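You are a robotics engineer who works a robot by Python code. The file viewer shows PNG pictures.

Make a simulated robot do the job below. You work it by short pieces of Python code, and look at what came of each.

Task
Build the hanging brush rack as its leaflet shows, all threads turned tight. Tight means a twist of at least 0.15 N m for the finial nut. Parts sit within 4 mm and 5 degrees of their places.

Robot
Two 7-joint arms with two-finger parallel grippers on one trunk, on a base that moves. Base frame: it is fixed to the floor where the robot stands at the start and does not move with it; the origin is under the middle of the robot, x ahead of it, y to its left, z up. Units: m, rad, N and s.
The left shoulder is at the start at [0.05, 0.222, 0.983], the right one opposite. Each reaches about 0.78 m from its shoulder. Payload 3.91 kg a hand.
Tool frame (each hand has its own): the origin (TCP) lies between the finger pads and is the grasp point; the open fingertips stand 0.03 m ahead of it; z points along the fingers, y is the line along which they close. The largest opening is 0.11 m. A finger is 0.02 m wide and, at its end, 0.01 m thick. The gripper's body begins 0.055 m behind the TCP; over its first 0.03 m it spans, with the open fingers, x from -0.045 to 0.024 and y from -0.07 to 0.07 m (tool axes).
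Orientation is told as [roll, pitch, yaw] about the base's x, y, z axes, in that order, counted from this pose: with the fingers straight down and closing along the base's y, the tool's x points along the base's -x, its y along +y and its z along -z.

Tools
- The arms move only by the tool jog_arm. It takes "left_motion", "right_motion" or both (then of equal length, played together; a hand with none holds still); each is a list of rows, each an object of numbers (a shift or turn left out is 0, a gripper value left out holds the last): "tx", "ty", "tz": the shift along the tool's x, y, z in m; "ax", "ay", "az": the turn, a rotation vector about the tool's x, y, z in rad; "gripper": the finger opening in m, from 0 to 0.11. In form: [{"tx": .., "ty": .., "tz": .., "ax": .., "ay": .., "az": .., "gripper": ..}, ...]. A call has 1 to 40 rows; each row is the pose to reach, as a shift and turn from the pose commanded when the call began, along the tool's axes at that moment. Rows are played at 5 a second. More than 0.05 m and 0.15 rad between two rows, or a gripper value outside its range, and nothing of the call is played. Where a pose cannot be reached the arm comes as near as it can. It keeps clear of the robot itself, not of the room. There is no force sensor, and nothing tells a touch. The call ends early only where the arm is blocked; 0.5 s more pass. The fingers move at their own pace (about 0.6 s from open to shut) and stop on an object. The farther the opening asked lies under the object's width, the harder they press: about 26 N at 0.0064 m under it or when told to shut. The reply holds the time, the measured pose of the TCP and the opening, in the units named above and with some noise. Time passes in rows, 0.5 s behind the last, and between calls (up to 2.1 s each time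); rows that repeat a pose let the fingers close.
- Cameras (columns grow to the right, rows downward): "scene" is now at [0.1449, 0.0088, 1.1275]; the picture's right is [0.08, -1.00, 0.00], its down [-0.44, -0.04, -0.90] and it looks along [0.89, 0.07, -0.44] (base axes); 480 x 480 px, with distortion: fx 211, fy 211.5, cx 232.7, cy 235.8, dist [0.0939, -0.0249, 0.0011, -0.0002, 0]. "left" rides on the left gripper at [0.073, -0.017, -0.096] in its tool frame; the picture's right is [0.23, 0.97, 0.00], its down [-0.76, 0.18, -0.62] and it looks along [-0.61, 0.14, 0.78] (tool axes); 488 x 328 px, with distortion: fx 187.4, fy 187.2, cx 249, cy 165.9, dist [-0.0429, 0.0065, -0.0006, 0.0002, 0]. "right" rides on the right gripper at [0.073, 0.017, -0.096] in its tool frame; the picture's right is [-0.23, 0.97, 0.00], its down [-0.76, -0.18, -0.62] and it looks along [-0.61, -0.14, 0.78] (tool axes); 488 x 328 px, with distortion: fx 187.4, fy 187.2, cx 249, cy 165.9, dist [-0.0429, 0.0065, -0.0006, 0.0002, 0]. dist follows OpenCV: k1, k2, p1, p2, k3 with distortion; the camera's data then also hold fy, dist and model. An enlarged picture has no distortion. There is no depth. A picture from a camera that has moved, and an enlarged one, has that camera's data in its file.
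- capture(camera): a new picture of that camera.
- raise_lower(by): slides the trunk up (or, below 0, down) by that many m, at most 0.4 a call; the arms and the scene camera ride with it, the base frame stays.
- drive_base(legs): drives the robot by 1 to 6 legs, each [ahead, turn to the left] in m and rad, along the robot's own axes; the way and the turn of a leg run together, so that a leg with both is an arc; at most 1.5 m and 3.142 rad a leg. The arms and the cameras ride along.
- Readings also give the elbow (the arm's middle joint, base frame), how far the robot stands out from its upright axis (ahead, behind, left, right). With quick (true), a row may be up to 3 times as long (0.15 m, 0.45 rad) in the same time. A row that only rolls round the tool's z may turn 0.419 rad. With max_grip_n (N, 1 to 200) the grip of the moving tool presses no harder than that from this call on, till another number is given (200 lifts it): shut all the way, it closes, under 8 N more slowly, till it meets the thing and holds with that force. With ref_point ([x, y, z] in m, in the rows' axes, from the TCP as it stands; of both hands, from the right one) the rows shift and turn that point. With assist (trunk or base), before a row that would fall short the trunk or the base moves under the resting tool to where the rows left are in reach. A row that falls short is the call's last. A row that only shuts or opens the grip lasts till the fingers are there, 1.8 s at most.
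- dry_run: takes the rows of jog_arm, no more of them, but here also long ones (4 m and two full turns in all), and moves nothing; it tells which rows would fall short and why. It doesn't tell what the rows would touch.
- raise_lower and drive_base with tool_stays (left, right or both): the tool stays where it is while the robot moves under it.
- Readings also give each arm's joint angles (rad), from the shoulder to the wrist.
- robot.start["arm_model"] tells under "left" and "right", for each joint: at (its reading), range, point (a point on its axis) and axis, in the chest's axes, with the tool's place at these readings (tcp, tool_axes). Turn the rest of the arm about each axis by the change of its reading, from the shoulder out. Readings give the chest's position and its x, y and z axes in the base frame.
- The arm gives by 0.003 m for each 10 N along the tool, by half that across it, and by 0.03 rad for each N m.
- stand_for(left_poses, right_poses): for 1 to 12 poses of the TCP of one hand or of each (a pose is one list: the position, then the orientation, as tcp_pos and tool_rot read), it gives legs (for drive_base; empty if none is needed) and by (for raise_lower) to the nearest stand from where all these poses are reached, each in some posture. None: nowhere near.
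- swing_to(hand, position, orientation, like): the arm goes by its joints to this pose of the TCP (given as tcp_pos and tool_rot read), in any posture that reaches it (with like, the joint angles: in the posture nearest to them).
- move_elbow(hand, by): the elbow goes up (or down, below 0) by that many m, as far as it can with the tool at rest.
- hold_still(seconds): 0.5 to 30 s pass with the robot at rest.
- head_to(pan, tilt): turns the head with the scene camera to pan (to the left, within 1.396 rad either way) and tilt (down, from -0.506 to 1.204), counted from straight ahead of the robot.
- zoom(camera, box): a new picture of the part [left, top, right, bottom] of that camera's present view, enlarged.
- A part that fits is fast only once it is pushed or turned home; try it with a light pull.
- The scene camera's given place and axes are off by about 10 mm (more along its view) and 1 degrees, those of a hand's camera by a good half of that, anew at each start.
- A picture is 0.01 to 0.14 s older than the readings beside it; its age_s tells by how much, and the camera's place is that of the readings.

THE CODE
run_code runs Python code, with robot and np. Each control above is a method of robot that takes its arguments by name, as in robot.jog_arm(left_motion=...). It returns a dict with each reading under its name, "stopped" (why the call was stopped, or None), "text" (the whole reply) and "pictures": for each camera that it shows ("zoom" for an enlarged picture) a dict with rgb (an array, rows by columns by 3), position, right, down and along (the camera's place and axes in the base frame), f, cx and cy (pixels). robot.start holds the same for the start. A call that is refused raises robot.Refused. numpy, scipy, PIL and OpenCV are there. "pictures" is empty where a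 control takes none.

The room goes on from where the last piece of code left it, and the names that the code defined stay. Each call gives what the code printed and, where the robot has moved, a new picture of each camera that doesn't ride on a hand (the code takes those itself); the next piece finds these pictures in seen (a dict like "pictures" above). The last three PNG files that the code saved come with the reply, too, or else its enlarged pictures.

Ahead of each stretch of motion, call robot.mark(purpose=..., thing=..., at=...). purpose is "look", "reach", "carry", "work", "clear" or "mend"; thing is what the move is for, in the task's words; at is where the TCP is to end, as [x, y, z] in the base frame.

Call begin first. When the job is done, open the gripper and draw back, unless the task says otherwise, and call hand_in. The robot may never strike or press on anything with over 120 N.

Request:
begin()

```text
The code runs in /workdir/runs/start0.
clock: 0.0
left_tcp_pos: [0.4742, 0.1462, 1.0582]
left_tool_rot: [-0.001, 0.001, -0.001]
left_width: 0.11
left_joint angles: [2.079, 0.433, -1.478, 1.196, -1.225, 2.011, -2.279]
left_elbow: [0.2948, 0.3291, 1.1183]
right_tcp_pos: [0.3573, -0.1883, 1.0366]
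right_tool_rot: [0.0, 0.0, -0.001]
right_width: 0.1099
right_joint angles: [2.072, 0.784, -1.353, 1.81, -1.045, 2.011, -1.957]
right_elbow: [0.2455, -0.4182, 1.0924]
trunk travel left (down, up): [-0.225, 0.257]
robot x, y, heading: [0.0011, -0.0013, -0.001]
stands out: [0.522, 0.293, 0.395, 0.485]
chest position: [-0.0001, 0.0003, 0.9817]
chest axes: [[1.0, 0.0, 0.0], [0.0, 1.0, 0.0], [0.0, 0.0, 1.0]]
head pan, tilt: [0.084, 0.457]
at 0 s; pictures: scene
```

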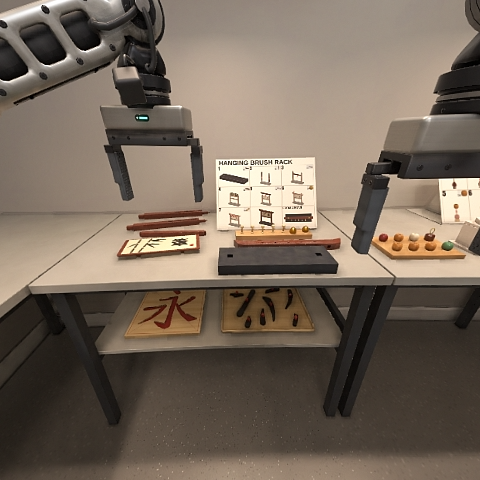

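```python
from PIL import Image
import cv2, json
print({k:v for k,v in robot.start.items() if k not in('pictures','text')})
def Z(cam,box,name):
    r=robot.zoom(camera=cam,box=box)
    p=r['pictures']['zoom']
    Image.fromarray(p['rgb']).save(name+'.png')
    return p
z1=Z('scene',[210,150,322,232],'z1')
z2=Z('scene',[110,190,230,270],'z2')
z3=Z('scene',[210,205,350,285],'z3')
print({k:(v if k!='rgb' else v.shape) for k,v in z1.items()})
```

```text
{'stopped': None, 'clock': 0.0, 'left_tcp_pos': [0.4742, 0.1462, 1.0582], 'left_tool_rot': [-0.001, 0.001, -0.001], 'left_width': 0.11, 'left_joint angles': [2.079, 0.433, -1.478, 1.196, -1.225, 2.011, -2.279], 'left_elbow': [0.2948, 0.3291, 1.1183], 'right_tcp_pos': [0.3573, -0.1883, 1.0366], 'right_tool_rot': [0.0, 0.0, -0.001], 'right_width': 0.1099, 'right_joint angles': [2.072, 0.784, -1.353, 1.81, -1.045, 2.011, -1.957], 'right_elbow': [0.2455, -0.4182, 1.0924], 'trunk travel left (down, up)': [-0.225, 0.257], 'robot x, y, heading': [0.0011, -0.0013, -0.001], 'stands out': [0.522, 0.293, 0.395, 0.485], 'chest position': [-0.0001, 0.0003, 0.9817], 'chest axes': [[1.0, 0.0, 0.0], [0.0, 1.0, 0.0], [0.0, 0.0, 1.0]], 'head pan, tilt': [0.084, 0.457], 'arm_model': {'left': {'at': [2.07851, 0.43371, -1.47864, 1.19607, -1.22574, 2.00992, -2.27923], 'range': [[-1.15192, 2.96706], [-0.40143, 2.56563], [-2.56563, 2.56563], [0.03491, 2.51327], [-2.86234, 2.86234], [-2.00713, 2.00713], [-3.00197, 3.00197]], 'point': [[0.05, 0.1578, 0.0], [0.05, 0.2222, 0.0], [0.1208, 0.2598, 0.0394], [0.2924, 0.3292, 0.137], [0.3591, 0.2803, 0.1823], [0.4744, 0.1458, 0.2657], [0.4745, 0.1458, 0.2107]], 'axis': [[0.0, -1.0, 0.0], [-0.4862, 0.0, 0.8739], [-0.793, -0.4202, -0.4412], [0.5179, -0.0836, -0.8513], [-0.5889, 0.687, -0.4257], [0.7591, 0.651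, 0.0007], [-0.0009, 0.0, 1.0]], 'slides': [False, False, False, False, False, False, False], 'tcp': [0.4746, 0.1458, 0.0757], 'tool_axes': [[-1.0, -0.0004, -0.0009], [-0.0004, 1.0, 0.0], [0.0009, 0.0, -1.0]]}, 'right': {'at': [2.07171, 0.78383, -1.35333, 1.80921, -1.04615, 2.00992, -1.95599], 'range': [[-1.15192, 2.96706], [-0.40143, 2.56563], [-2.56563, 2.56563], [0.03491, 2.51327], [-2.86234, 2.86234], [-2.00713, 2.00713], [-3.00197, 3.00197]], 'point': [[0.05, -0.1578, 0.0], [0.05, -0.2222, 0.0], [0.1055, -0.2853, 0.0304], [0.2449, -0.4185, 0.1116], [0.2907, -0.3517, 0.1599], [0.3573, -0.1874, 0.2432], [0.3573, -0.1874, 0.1882]], 'axis': [[0.0, -1.0, 0.0], [0.4802, 0.0, -0.8772], [0.6212, -0.706, 0.3401], [-0.6025, -0.1528, 0.7833], [0.3402, 0.8387, 0.4253], [-0.9267, 0.3759, 0.0], [0.0, 0.0001, -1.0]], 'slides': [False, False, False, False, False, False, False], 'tcp': [0.3573, -0.1874, 0.0532], 'tool_axes': [[-1.0, 0.0001, 0.0], [0.0001, 1.0, 0.0001], [0.0, 0.0001, -1.0]]}}}
{'position': array([0.1449, 0.0088, 1.1275]), 'right': array([ 0.0836, -0.9965,  0.    ]), 'down': array([-0.4401, -0.0369, -0.8972]), 'along': array([ 0.894 ,  0.075 , -0.4417]), 'f': 915.0, 'cx': 98.4, 'cy': 431.2, 'age_s': 0.034, 'rgb': (480, 480, 3)}
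at 0 s; pictures: z1.png, z2.png, z3.png
```

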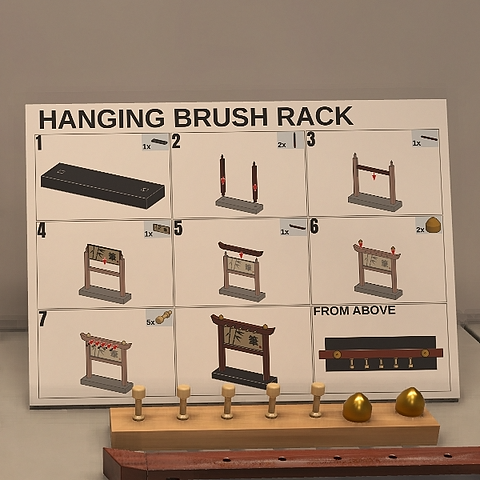

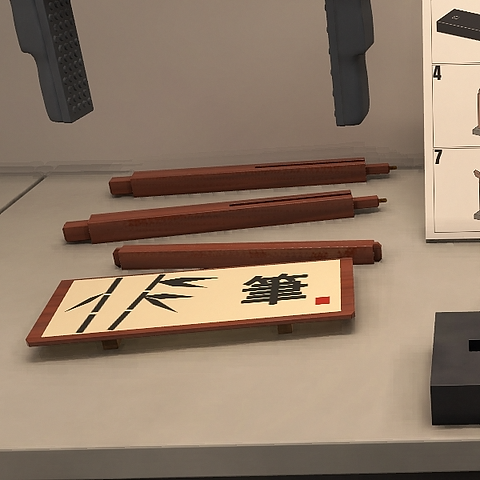

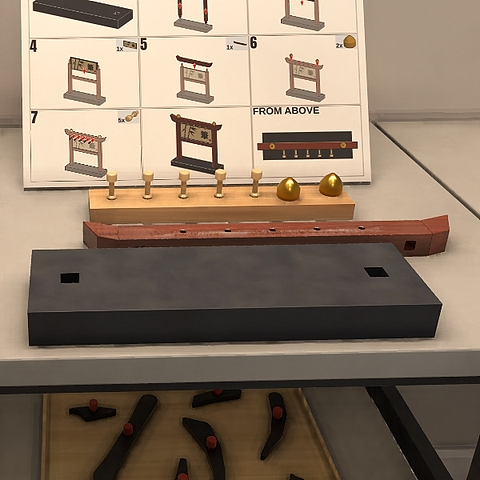

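```python
def ZZ(cam,boxes,name,cols=3,scale=1):
    ims=[];ps=[]
    for b in boxes:
        p=robot.zoom(camera=cam,box=b)['pictures']['zoom']; ps.append(p)
        im=p['rgb']
        if scale!=1: im=cv2.resize(im,None,fx=scale,fy=scale,interpolation=cv2.INTER_CUBIC)
        ims.append(im)
    h=max(i.shape[0] for i in ims); w=max(i.shape[1] for i in ims)
    rows=(len(ims)+cols-1)//cols
    out=np.zeros((h*rows,w*min(cols,len(ims)),3),np.uint8)
    for k,i in enumerate(ims):
        out[(k//cols)*h:(k//cols)*h+i.shape[0],(k%cols)*w:(k%cols)*w+i.shape[1]]=i
    Image.fromarray(out).save(name+'.png')
    return ps
ZZ('scene',[[216,160,252,196],[247,160,283,196],[279,160,315,196]],'a1')
ZZ('scene',[[216,179,252,215],[247,179,283,215],[279,179,315,215]],'a2')
ZZ('scene',[[216,199,252,235],[247,199,283,235],[279,199,315,235]],'a3');
```

```text
at 0 s; pictures: a1.png, a2.png, a3.png
```

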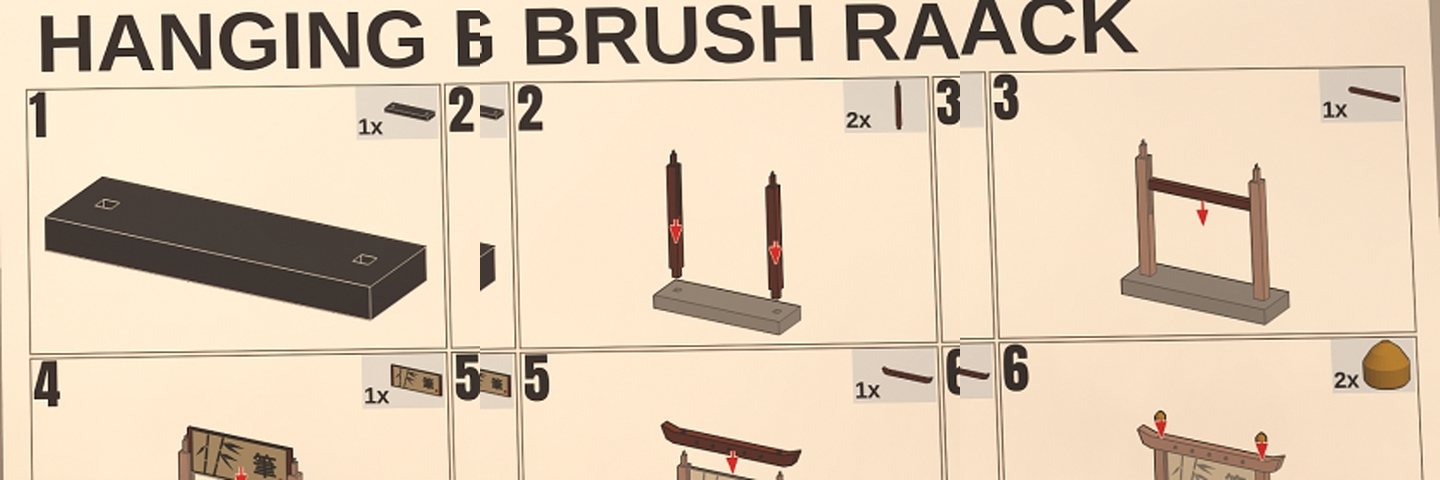

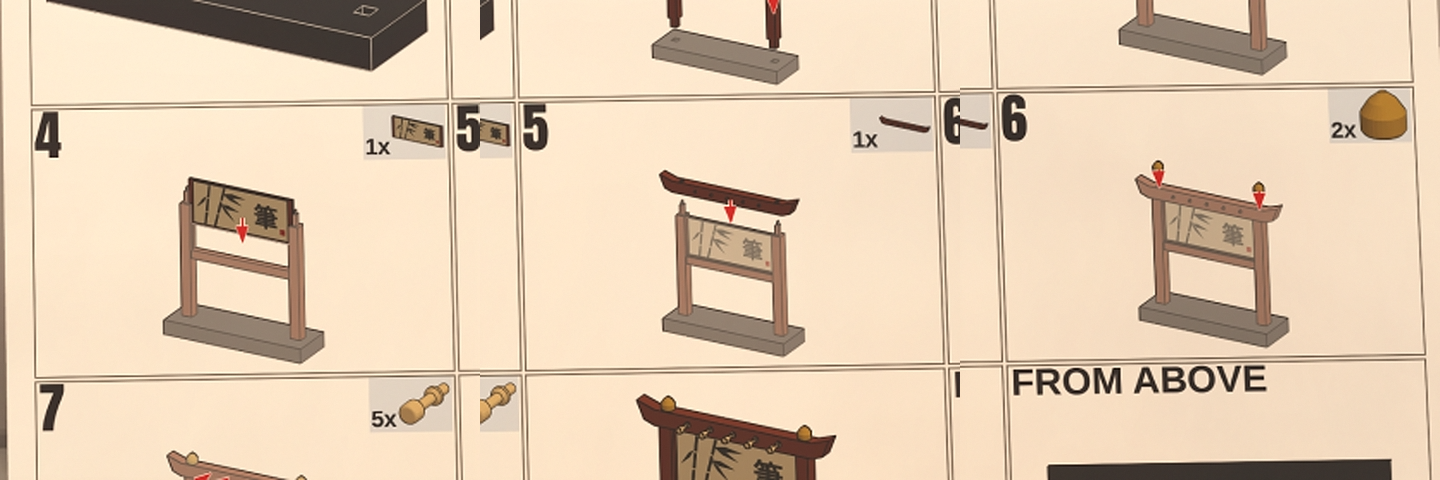

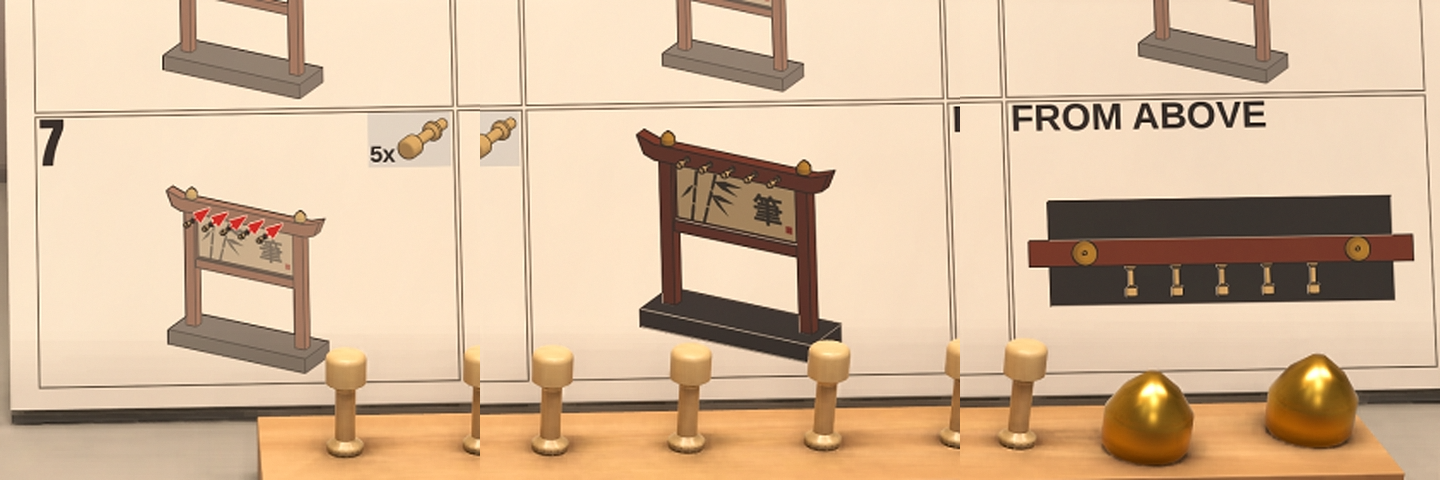

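```python
def cap(cam,name=None,scale=2):
    p=robot.capture(camera=cam)['pictures'][cam]
    if name:
        Image.fromarray(cv2.resize(p['rgb'],None,fx=scale,fy=scale,interpolation=cv2.INTER_CUBIC)).save(name+'.png')
    return p
L0=cap('left','L0'); R0=cap('right','R0'); S0=cap('scene','S0')
for p in (L0,R0,S0): print({k:(v if k!='rgb' else v.shape) for k,v in p.items()})
```

```text
{'position': array([0.4026, 0.1306, 1.1564]), 'right': array([-2.275e-01,  9.738e-01, -9.000e-04]), 'down': array([0.7611, 0.1784, 0.6237]), 'along': array([ 0.6074,  0.1412, -0.7817]), 'f': 187.4, 'cx': 249.0, 'cy': 165.9, 'fy': 187.2, 'dist': array([-0.0429,  0.0065, -0.0006,  0.0002,  0.    ]), 'model': 'radial', 'age_s': 0.045, 'rgb': (328, 488, 3)}
{'position': array([ 0.2855, -0.1717,  1.1324]), 'right': array([ 2.263e-01,  9.740e-01, -4.000e-04]), 'down': array([ 0.7618, -0.1767,  0.6233]), 'along': array([ 0.6071, -0.1414, -0.782 ]), 'f': 187.4, 'cx': 249.0, 'cy': 165.9, 'fy': 187.2, 'dist': array([-0.0429,  0.0065, -0.0006,  0.0002,  0.    ]), 'model': 'radial', 'age_s': 0.025, 'rgb': (328, 488, 3)}
{'position': array([0.1449, 0.0088, 1.1275]), 'right': array([ 0.0836, -0.9965,  0.    ]), 'down': array([-0.4401, -0.0369, -0.8972]), 'along': array([ 0.894 ,  0.075 , -0.4417]), 'f': 211.0, 'cx': 232.7, 'cy': 235.8, 'fy': 211.5, 'dist': array([ 0.0939, -0.0249,  0.0011, -0.0002,  0.    ]), 'model': 'radial', 'age_s': 0.034, 'rgb': (480, 480, 3)}
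at 0 s; pictures: L0.png, R0.png, S0.png
```

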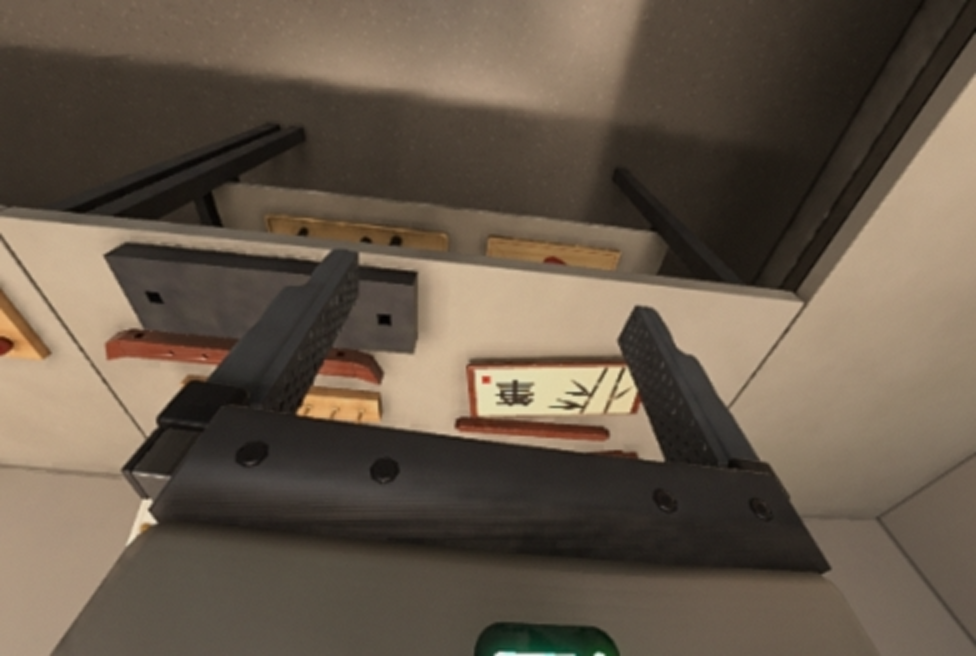

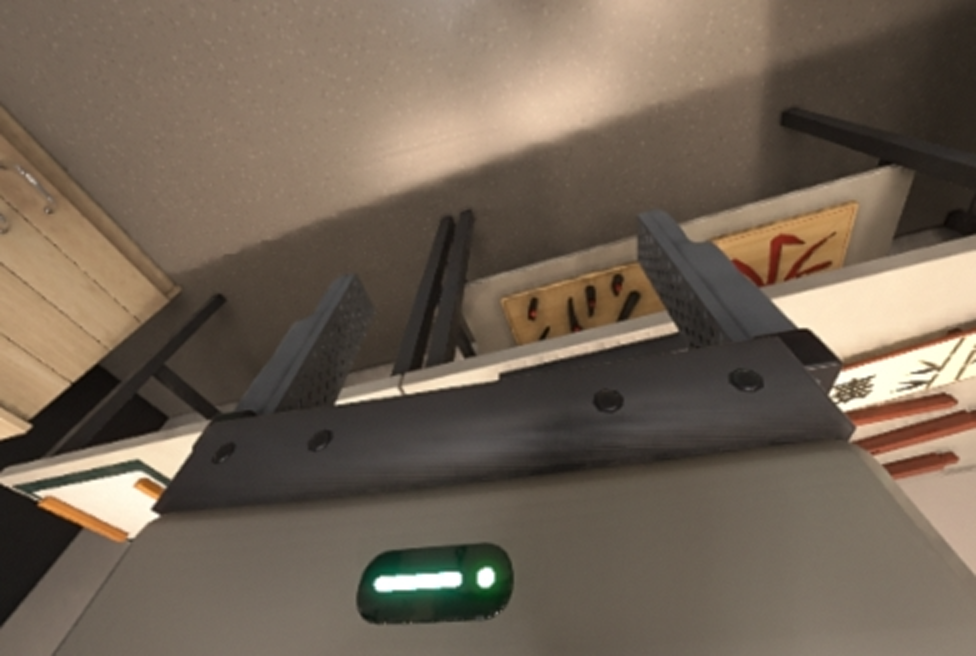

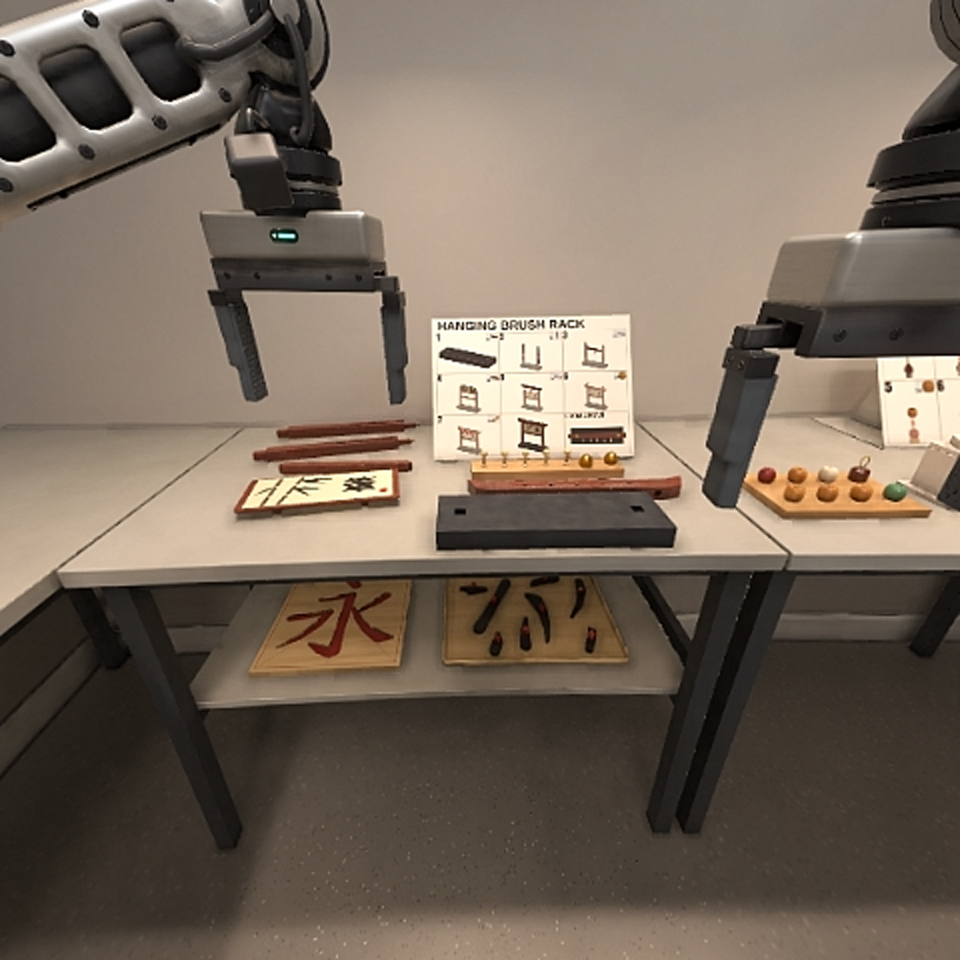

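```python
zs={}
zs['b']=ZZ('scene',[[212,240,282,290],[280,235,350,285]],'a1',scale=1.5)
zs['p']=ZZ('scene',[[115,200,175,260],[160,200,220,260]],'a2',scale=1.5)
zs['l']=ZZ('left',[[40,100,220,220],[200,150,340,240]],'a3',scale=1.5)
for k in zs:
    for p in zs[k]: print(k,{k:(v if k!='rgb' else v.shape) for k,v in p.items() if k in('rgb','f','cx','cy')})
```

```text
b {'f': 1452.2, 'cx': 142.4, 'cy': 40.9, 'rgb': (480, 480, 3)}
b {'f': 1500.2, 'cx': -333.4, 'cy': 70.2, 'rgb': (480, 480, 3)}
p {'f': 1706.5, 'cx': 935.0, 'cy': 286.3, 'rgb': (480, 480, 3)}
p {'f': 1695.5, 'cx': 579.8, 'cy': 286.3, 'rgb': (480, 480, 3)}
l {'f': 478.7, 'cx': 562.1, 'cy': 179.0, 'rgb': (327, 488, 3)}
l {'f': 644.0, 'cx': 169.9, 'cy': 61.5, 'rgb': (327, 488, 3)}
at 0 s; pictures: a1.png, a2.png, a3.png
```

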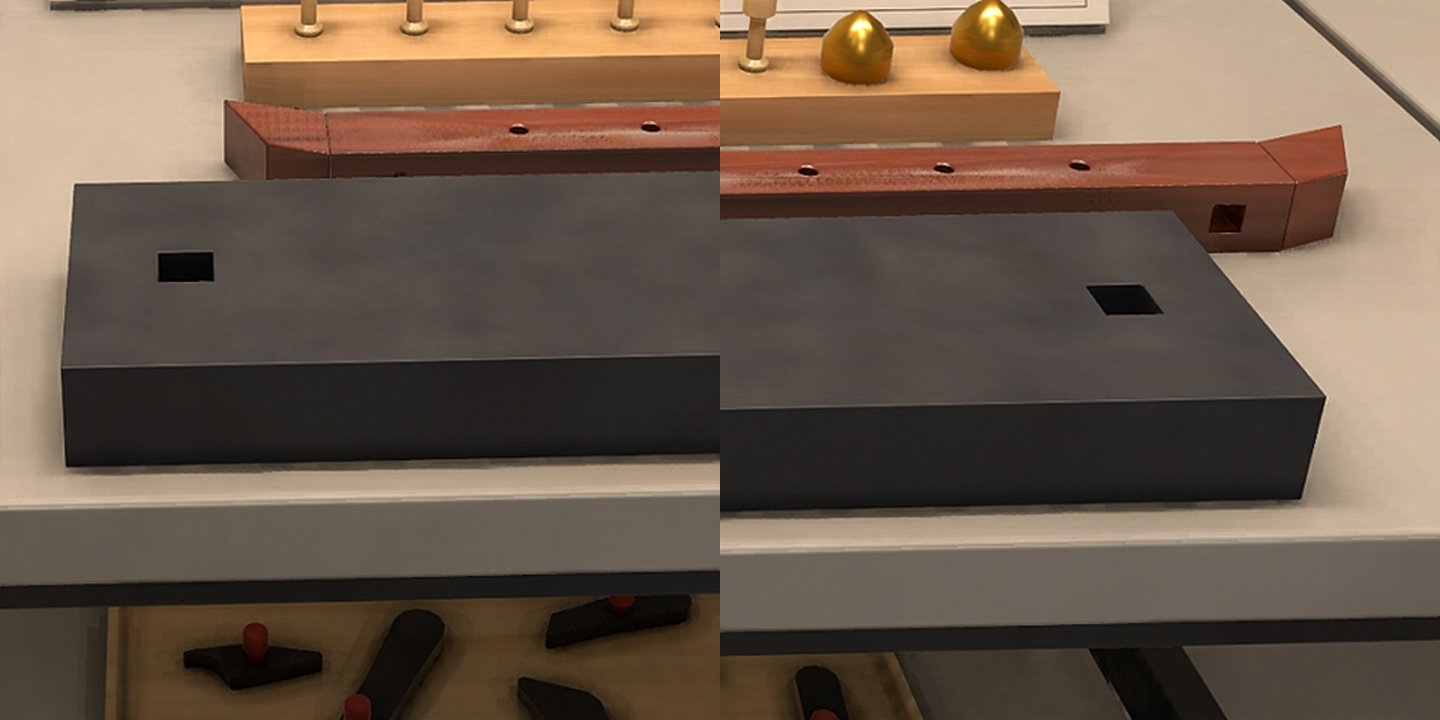

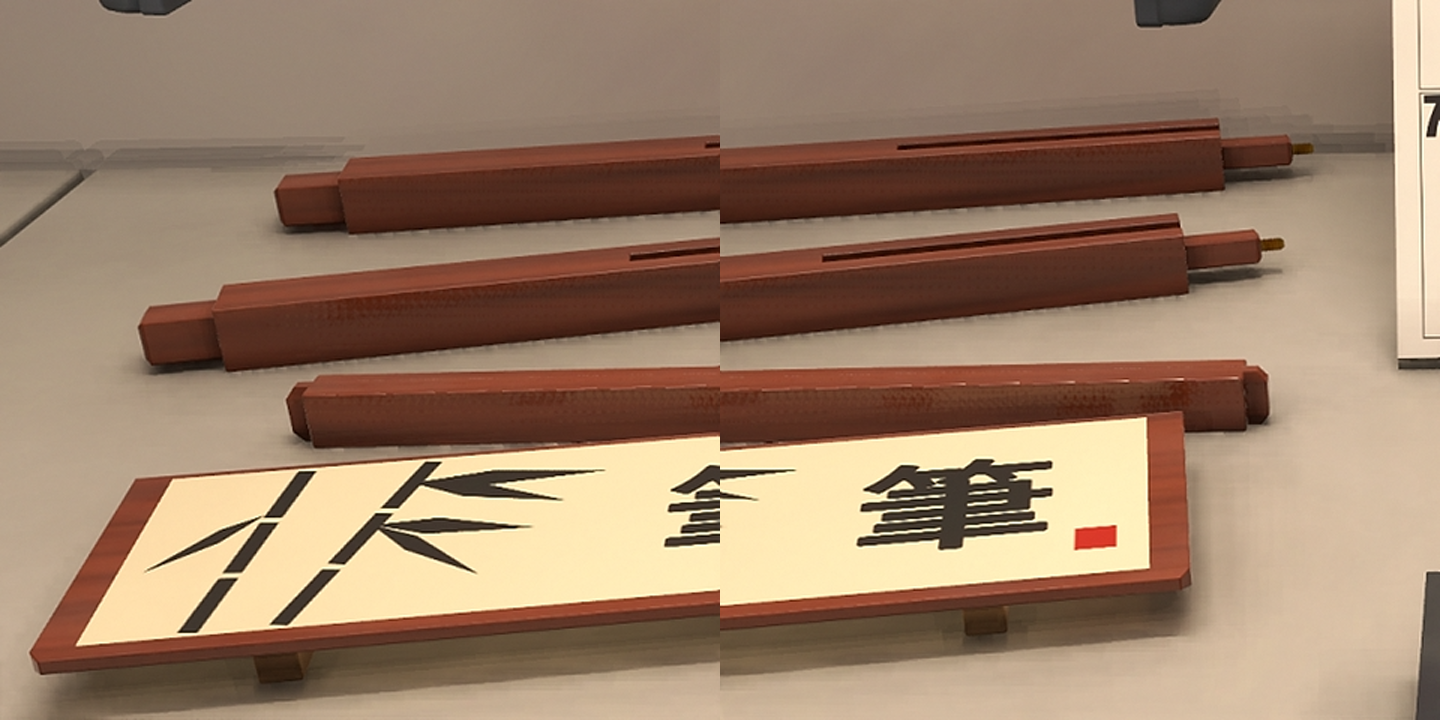

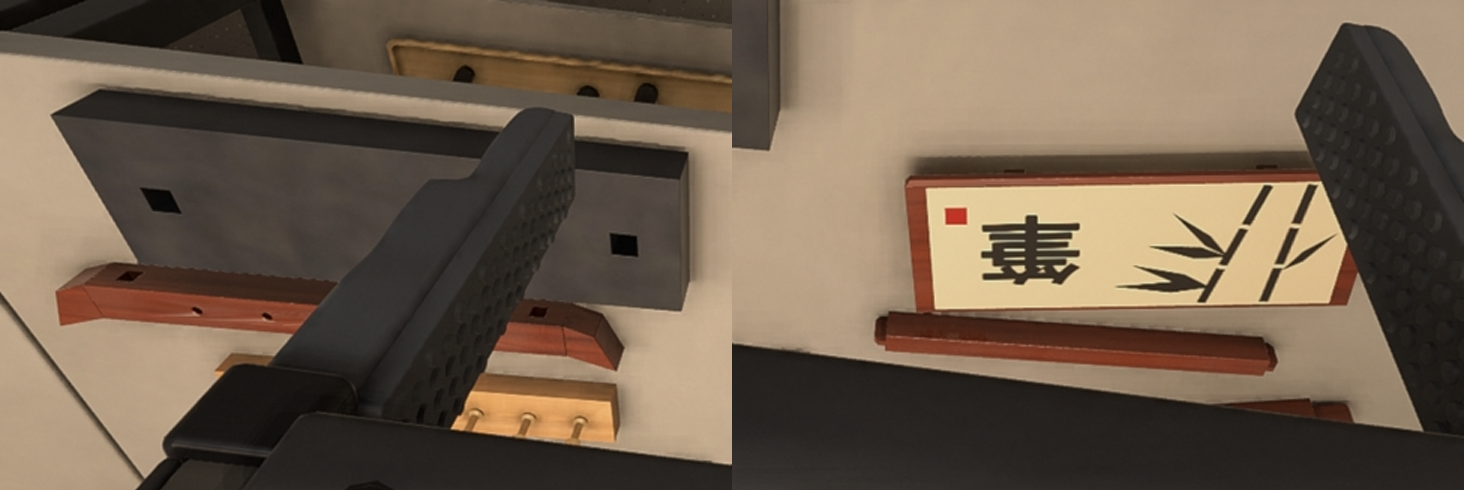

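```python
from scipy.spatial.transform import Rotation as Rot
def ray(p,u,v,s=1):
    u=(u+0.5)/s-0.5 if s!=1 else u; v=(v+0.5)/s-0.5 if s!=1 else v
    fx=p['f']; fy=p.get('fy',fx)
    if p.get('dist') is not None and 'dist' in p:
        K=np.array([[fx,0,p['cx']],[0,fy,p['cy']],[0,0,1]])
        x,y=cv2.undistortPoints(np.array([[[u,v]]],float),K,np.array(p['dist'],float))[0,0]
    else:
        x=(u-p['cx'])/fx; y=(v-p['cy'])/fy
    d=x*np.array(p['right'])+y*np.array(p['down'])+np.array(p['along'])
    return np.array(p['position'],float),d/np.linalg.norm(d)
def tri(*rays):
    A=np.zeros((3,3));b=np.zeros(3)
    for o,d in rays:
        M=np.eye(3)-np.outer(d,d);A+=M;b+=M@o
    X=np.linalg.solve(A,b)
    return X,[float(np.linalg.norm(np.cross(X-o,d))) for o,d in rays]
def onz(r,z):
    o,d=r; return o+d*(z-o[2])/d[2]
def proj(p,X,s=1):
    X=np.atleast_2d(X)-np.array(p['position'])
    c=np.stack([X@p['right'],X@p['down'],X@p['along']],1)
    x=c[:,0]/c[:,2];y=c[:,1]/c[:,2]
    if 'dist' in p and p['dist'] is not None:
        k1,k2,p1,p2,k3=p['dist'];r2=x*x+y*y;g=1+k1*r2+k2*r2*r2+k3*r2**3
        x,y=x*g+2*p1*x*y+p2*(r2+2*x*x),y*g+p1*(r2+2*y*y)+2*p2*x*y
    uv=np.stack([p['f']*x+p['cx'],p.get('fy',p['f'])*y+p['cy']],1)
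    return (uv+0.5)*s-0.5
np.set_printoptions(precision=4,suppress=True,linewidth=150)
b0,b1=zs['b'];p0,p1=zs['p'];l0,l1=zs['l']
s=1.5
for n,a,b in [('RFtop',ray(b1,605,397,s),ray(l0,52,114,s)),('RFbot',ray(b1,581,498,s),ray(l0,100,90,s)),
 ('LFtop',ray(b0,62,367,s),ray(l0,681,177,s)),('LFbot',ray(b0,66,466,s),ray(l0,688,152,s)),('LBtop',ray(b0,76,184,s),ray(l0,682,310,s)),
 ('holeR',ray(b1,404,299.5,s),ray(l0,160,200,s)),('holeL',ray(b0,186,267,s),ray(l0,624,245,s)),
 ('seal',ray(p1,1095-720,538,s),ray(l1,956-732,216,s)),
 ('papRF',ray(p1,1150-720,568,s),ray(l1,926-732,187,s)),
 ('papRB',ray(p1,1146-720,418,s),ray(l1,935-732,310,s)),
 ('papLB',ray(p0,173,479,s),ray(l1,1329-732,303,s)),
 ('beamhole',ray(b1,1227-720,218,s),ray(l0,129,276,s)),
 ('peg5',ray(b1,1079-720,165,s),ray(l0,197,312,s)),
 ]:
    print(n,*tri(a,b))
```

```text
RFtop [ 0.6719 -0.2448  0.7967] [0.004348950579362912, 0.00434895057936296]
RFbot [ 0.6739 -0.2465  0.7627] [0.004628377717934232, 0.004628377717934236]
LFtop [0.6404 0.0897 0.789 ] [0.002848974001746608, 0.0028489740017465974]
LFbot [0.643  0.0891 0.7543] [0.003821429807074667, 0.00382142980707472]
LBtop [0.7483 0.1004 0.7862] [0.00380222772609035, 0.0038022277260903593]
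holeR [ 0.7188 -0.2056  0.7973] [0.005060679999599228, 0.005060679999599282]
holeL [0.6987 0.06   0.7881] [0.004290773913827692, 0.0042907739138276085]
seal [0.7968 0.2078 0.7652] [0.0039202036762317335, 0.003920203676231749]
papRF [0.7754 0.186  0.7679] [0.0036872855712820284, 0.0036872855712820718]
papRB [0.8844 0.2133 0.7628] [0.004620741550353344, 0.004620741550353465]
papLB [0.8353 0.4594 0.7527] [0.0008853436806581532, 0.0008853436806583492]
beamhole [ 0.808  -0.2655  0.7777] [0.005440493438371896, 0.005440493438371763]
peg5 [ 0.8206 -0.2203  0.7887] [0.005653400894581763, 0.005653400894581712]
at 0 s; pictures: none, as the robot has not moved
```

```python
zt=0.757
def show(n,r,z): print(n,onz(r,z))
show('post1 bot near',ray(p0,226,371,s),zt); show('post1 top near',ray(p1,1188-720,292,s),zt)
show('post2 bot near',ray(p0,348,233,s),zt); show('post2 top near',ray(p1,1224-720,189,s),zt)
show('rail L',ray(p0,315,447,s),zt); show('rail R',ray(p1,1247-720,430,s),zt)
show('supp L',ray(p0,280,682,s),zt); show('supp R',ray(p1,985-720,633,s),zt)
for zz in (0.775,0.782):
  print(zz)
  show('pan LF',ray(p0,30,655,s),zz); show('pan LB',ray(p0,135,479,s),zz);show('pan RF',ray(p1,1190-720,575,s),zz);show('pan RB',ray(p1,1183-720,412,s),zz)
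show('base LFb',ray(b0,66,466,s),zt);show('base RFb',ray(b1,581,498,s),zt)
show('table edge',ray(b0,10,505,s),zt);show('table edge',ray(b1,700,535,s),zt)
show('holder LF',ray(b0,245,104,s),zt);show('holder RF',ray(b1,1054-720,138,s),zt)
show('leaflet R',ray(b1,1105-720,33,s),zt);show('leaflet L',ray(p1,1398-720,368,s),zt)
show('beam R',ray(b1,1284-720,250,s),zt)
rs=[robot.capture(camera='left') for i in range(8)]
print(rs[0].keys())
print(np.array([r['pictures']['left']['position'] for r in rs]).std(0),np.array([r['pictures']['left']['along'] for r in rs]).std(0))
print(rs[0]['text'])
r=robot.dry_run(left_motion=[{'tx':-0.1,'tz':0.1}]); print(r)
```

```text
post1 bot near [0.9065 0.4786 0.757 ]
post1 top near [0.9975 0.2298 0.757 ]
post2 bot near [1.0329 0.4943 0.757 ]
post2 top near [1.104  0.2392 0.757 ]
rail L [0.8528 0.421  0.757 ]
rail R [0.8851 0.1844 0.757 ]
supp L [0.7138 0.3641 0.757 ]
supp R [0.7503 0.2318 0.757 ]
0.775
pan LF [0.6936 0.4192 0.775 ]
pan LB [0.7932 0.4449 0.775 ]
pan RF [0.7568 0.173  0.775 ]
pan RB [0.8602 0.1988 0.775 ]
0.782
pan LF [0.6827 0.411  0.782 ]
pan LB [0.7803 0.4362 0.782 ]
pan RF [0.7446 0.1697 0.782 ]
pan RB [0.846 0.195 0.782]
base LFb [0.6362 0.0915 0.757 ]
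base RFb [ 0.676  -0.2452  0.757 ]
table edge [0.6176 0.1042 0.757 ]
table edge [ 0.6615 -0.2713  0.757 ]
holder LF [0.8603 0.0572 0.757 ]
holder RF [ 0.8935 -0.2314  0.757 ]
leaflet R [ 0.9896 -0.2745  0.757 ]
leaflet L [0.9375 0.1421 0.757 ]
beam R [ 0.8167 -0.2869  0.757 ]
dict_keys(['stopped', 'text', 'taken', 'pictures'])
[0. 0. 0.] [0. 0. 0.]
taken
{'stopped': None, 'text': 'every row is in reach', 'every row is in reach': '', 'pictures': {}}
at 0 s; pictures: scene
```

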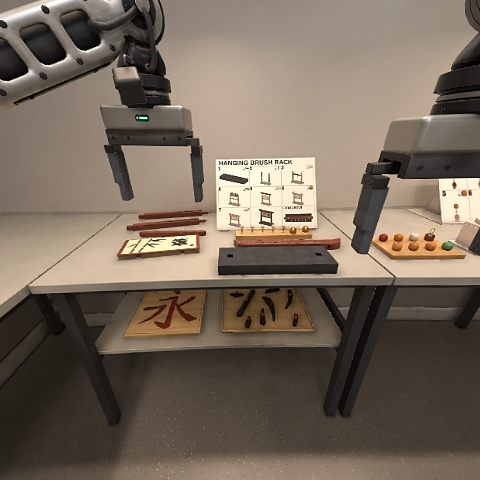

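```python
for P in ([1.08,0.37,0.775,0,0,1.57+0.27],[1.08,0.37,0.775,0,0,0.27],[1.0,0.37,0.775,0,0,0.27],[1.15,0.2,0.775,0,0,0.27],[1.25,0.2,0.775,0,0,0.27]):
    try:
        r=robot.stand_for(left_poses=[P]); print(P,r['text'])
    except Exception as e: print(P,e)
    try:
        r=robot.stand_for(right_poses=[P]); print('  R',r['text'])
    except Exception as e: print(P,e)
# shelf and legs
sL=ray(S0,190,703,2); print('leg foot L',onz(ray(S0,230,848,2),0),'leg foot R',onz(ray(S0,660,832,2),0))
print('table corners',onz(ray(S0,58,572,2),zt),onz(ray(S0,789,555,2),zt),onz(ray(S0,243,428,2),zt),onz(ray(S0,636,421,2),zt))
print('tray',tri(ray(S0,444,662,2),ray(L0,447,236,2)), tri(ray(S0,627,660,2),ray(L0,266,217,2)))
print('shelf', tri(ray(S0,678,689,2),ray(L0,228,183,2)))
```

```text
[1.08, 0.37, 0.775, 0, 0, 1.84] legs: None
by: None
  R legs: None
by: None
[1.08, 0.37, 0.775, 0, 0, 0.27] legs: None
by: None
  R legs: None
by: None
[1.0, 0.37, 0.775, 0, 0, 0.27] legs: [[0.0, 0.785], [0.4243, 0.0], [0.0, -1.833]]
by: 0.0
  R legs: [[0.0, 0.785], [0.4243, 0.0], [0.0, 0.785]]
by: 0.0
[1.15, 0.2, 0.775, 0, 0, 0.27] legs: None
by: None
  R legs: None
by: None
[1.25, 0.2, 0.775, 0, 0, 0.27] legs: None
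by: None
  R legs: None
by: None
leg foot L [0.6058 0.5459 0.    ] leg foot R [ 0.707  -0.3667  0.    ]
table corners [0.5621 0.5715 0.757 ] [ 0.6757 -0.3935  0.757 ] [1.0929 0.6361 0.757 ] [ 1.2292 -0.3414  0.757 ]
tray (array([0.7604, 0.1021, 0.3899]), [0.003734632466414225, 0.0037346324664141624]) (array([ 0.7911, -0.269 ,  0.4064]), [0.007725121378380423, 0.007725121378380636])
shelf (array([ 0.7418, -0.3463,  0.3956]), [0.003135815436406338, 0.0031358154364063556])
at 0 s; pictures: scene
```

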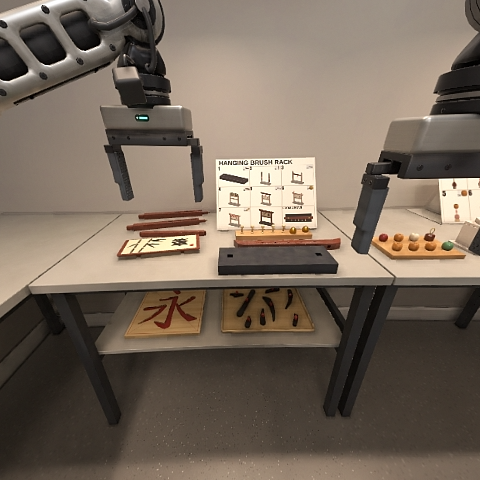

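```python
def legs_end(legs,x=0,y=0,h=0):
    for a,t in legs:
        if abs(t)<1e-6: x+=a*np.cos(h);y+=a*np.sin(h)
        else:
            R=a/t; x+=R*(np.sin(h+t)-np.sin(h)); y+=-R*(np.cos(h+t)-np.cos(h)); h+=t
    return np.array([x,y,h])
import time
t0=time.time()
for yy in (-0.2,0.0,0.2,0.35):
  for xx in (0.85,0.92,0.98,1.03,1.06,1.1):
    r=robot.stand_for(left_poses=[[xx,yy,0.8,0,0,0.1]])
    lg=r.get('legs')
    if lg is None: print(xx,yy,None); continue
    if isinstance(lg,str): lg=json.loads(lg)
    e=legs_end(lg); print(xx,yy,e,r.get('by'),'gap',round(0.6254-(e[0]*.993+e[1]*.116),3))
print(time.time()-t0)
```

```text
0.85 -0.2 [ 0.3749 -0.2252  0.    ] 0.0 gap 0.279
0.92 -0.2 [ 0.3749 -0.2252 -0.262 ] 0.0 gap 0.279
0.98 -0.2 [ 0.3749 -0.2252 -0.524 ] 0.0 gap 0.279
1.03 -0.2 [ 0.3751 -0.1498 -1.047 ] 0.0 gap 0.27
1.06 -0.2 [ 0.3749 -0.2252 -1.047 ] 0.0 gap 0.279
1.1 -0.2 [ 0.3749 -0.2252 -1.047 ] 0.0 gap 0.279
0.85 0.0 [ 0.375  -0.0748  0.    ] 0.0 gap 0.262
0.92 0.0 [ 0.375  -0.0748 -0.262 ] 0.0 gap 0.262
0.98 0.0 [ 0.375  -0.0748 -0.523 ] 0.0 gap 0.262
1.03 0.0 [ 0.375  -0.0748 -1.047 ] 0.0 gap 0.262
1.06 0.0 [ 0.375  -0.0748 -1.047 ] 0.0 gap 0.262
1.1 0.0 [ 0.375  -0.0748 -1.047 ] 0.0 gap 0.262
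0.85 0.2 [ 0.375  -0.0748  0.    ] 0.0 gap 0.262
0.92 0.2 [ 0.375  -0.0748 -0.262 ] 0.0 gap 0.262
0.98 0.2 [ 0.375  -0.0748 -0.523 ] 0.0 gap 0.262
1.03 0.2 [ 0.375  -0.0748 -1.047 ] 0.0 gap 0.262
1.06 0.2 [ 0.375  -0.0748 -1.047 ] 0.0 gap 0.262
1.1 0.2 [ 0.375  -0.0748 -1.047 ] 0.0 gap 0.262
0.85 0.35 [ 0.375  -0.0748  0.    ] 0.0 gap 0.262
0.92 0.35 [ 0.2999  0.1501 -0.524 ] 0.0 gap 0.31
0.98 0.35 [ 0.2999  0.2251 -1.047 ] 0.0 gap 0.301
1.03 0.35 [ 0.2999  0.2251 -1.047 ] 0.0 gap 0.301
1.06 0.35 [ 0.2999  0.2251 -1.047 ] 0.0 gap 0.301
1.1 0.35 None
7.888614654541016
at 0 s; pictures: scene
```

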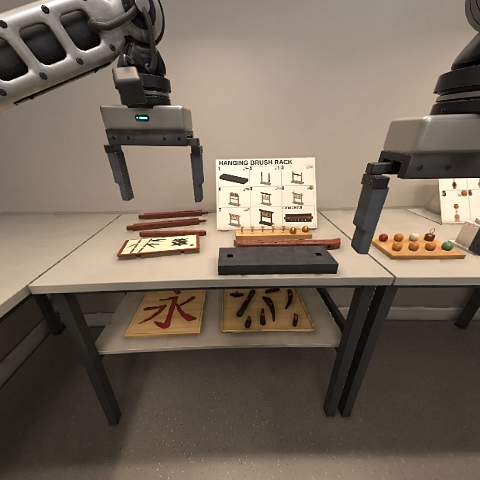

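```python
def tool_R(rot):
    return Rot.from_euler('xyz',rot).as_matrix()@np.diag([-1.,1,-1])
st=robot.start
def drawpts(p,X,s=1,im=None,col=(0,255,0),r=2):
    if im is None: im=cv2.resize(p['rgb'],None,fx=s,fy=s,interpolation=cv2.INTER_CUBIC)
    for u,v in proj(p,X,s):
        if abs(u)<1e4 and abs(v)<1e4: cv2.circle(im,(int(round(u*16)),int(round(v*16))),r*16,col,1,cv2.LINE_AA,4)
    return im
def tips(pos,rot,w):
    R=tool_R(rot)
    P=np.array([[x,sg*(w/2+t),0.03] for sg in(-1,1) for x in(-.01,.01) for t in (0,0.01)])
    return np.array(pos)+P@R.T
TL=tips(st['left_tcp_pos'],st['left_tool_rot'],0.11);TR=tips(st['right_tcp_pos'],st['right_tool_rot'],0.11)
def zoom(cam,box): return robot.zoom(camera=cam,box=[float(b) for b in box])['pictures']['zoom']
def save(name,ims,cols=None):
    if not isinstance(ims,list): ims=[ims]
    cols=cols or len(ims)
    h=max(i.shape[0] for i in ims); w=max(i.shape[1] for i in ims)
    rows=(len(ims)+cols-1)//cols
    out=np.zeros((h*rows,w*cols,3),np.uint8)
    for k,i in enumerate(ims):
        out[(k//cols)*h:(k//cols)*h+i.shape[0],(k%cols)*w:(k%cols)*w+i.shape[1]]=i
    Image.fromarray(out).save(name+'.png')
fs=[zoom('scene',[108,170,148,210]),zoom('scene',[178,170,218,210]),zoom('scene',[335,210,390,265])]
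save('a1',[drawpts(p,np.r_[TL,TR]) for p in fs])
fl=[zoom('left',[125,110,215,170]),zoom('left',[285,135,375,195])]
save('a2',[drawpts(p,TL,1.5) for p in fl])
fr=[zoom('right',[125,120,215,180]),zoom('right',[290,90,380,150])]
save('a3',[drawpts(p,TR,1.5) for p in fr])
```

```text
at 0 s; pictures: a1.png, a2.png, a3.png
```

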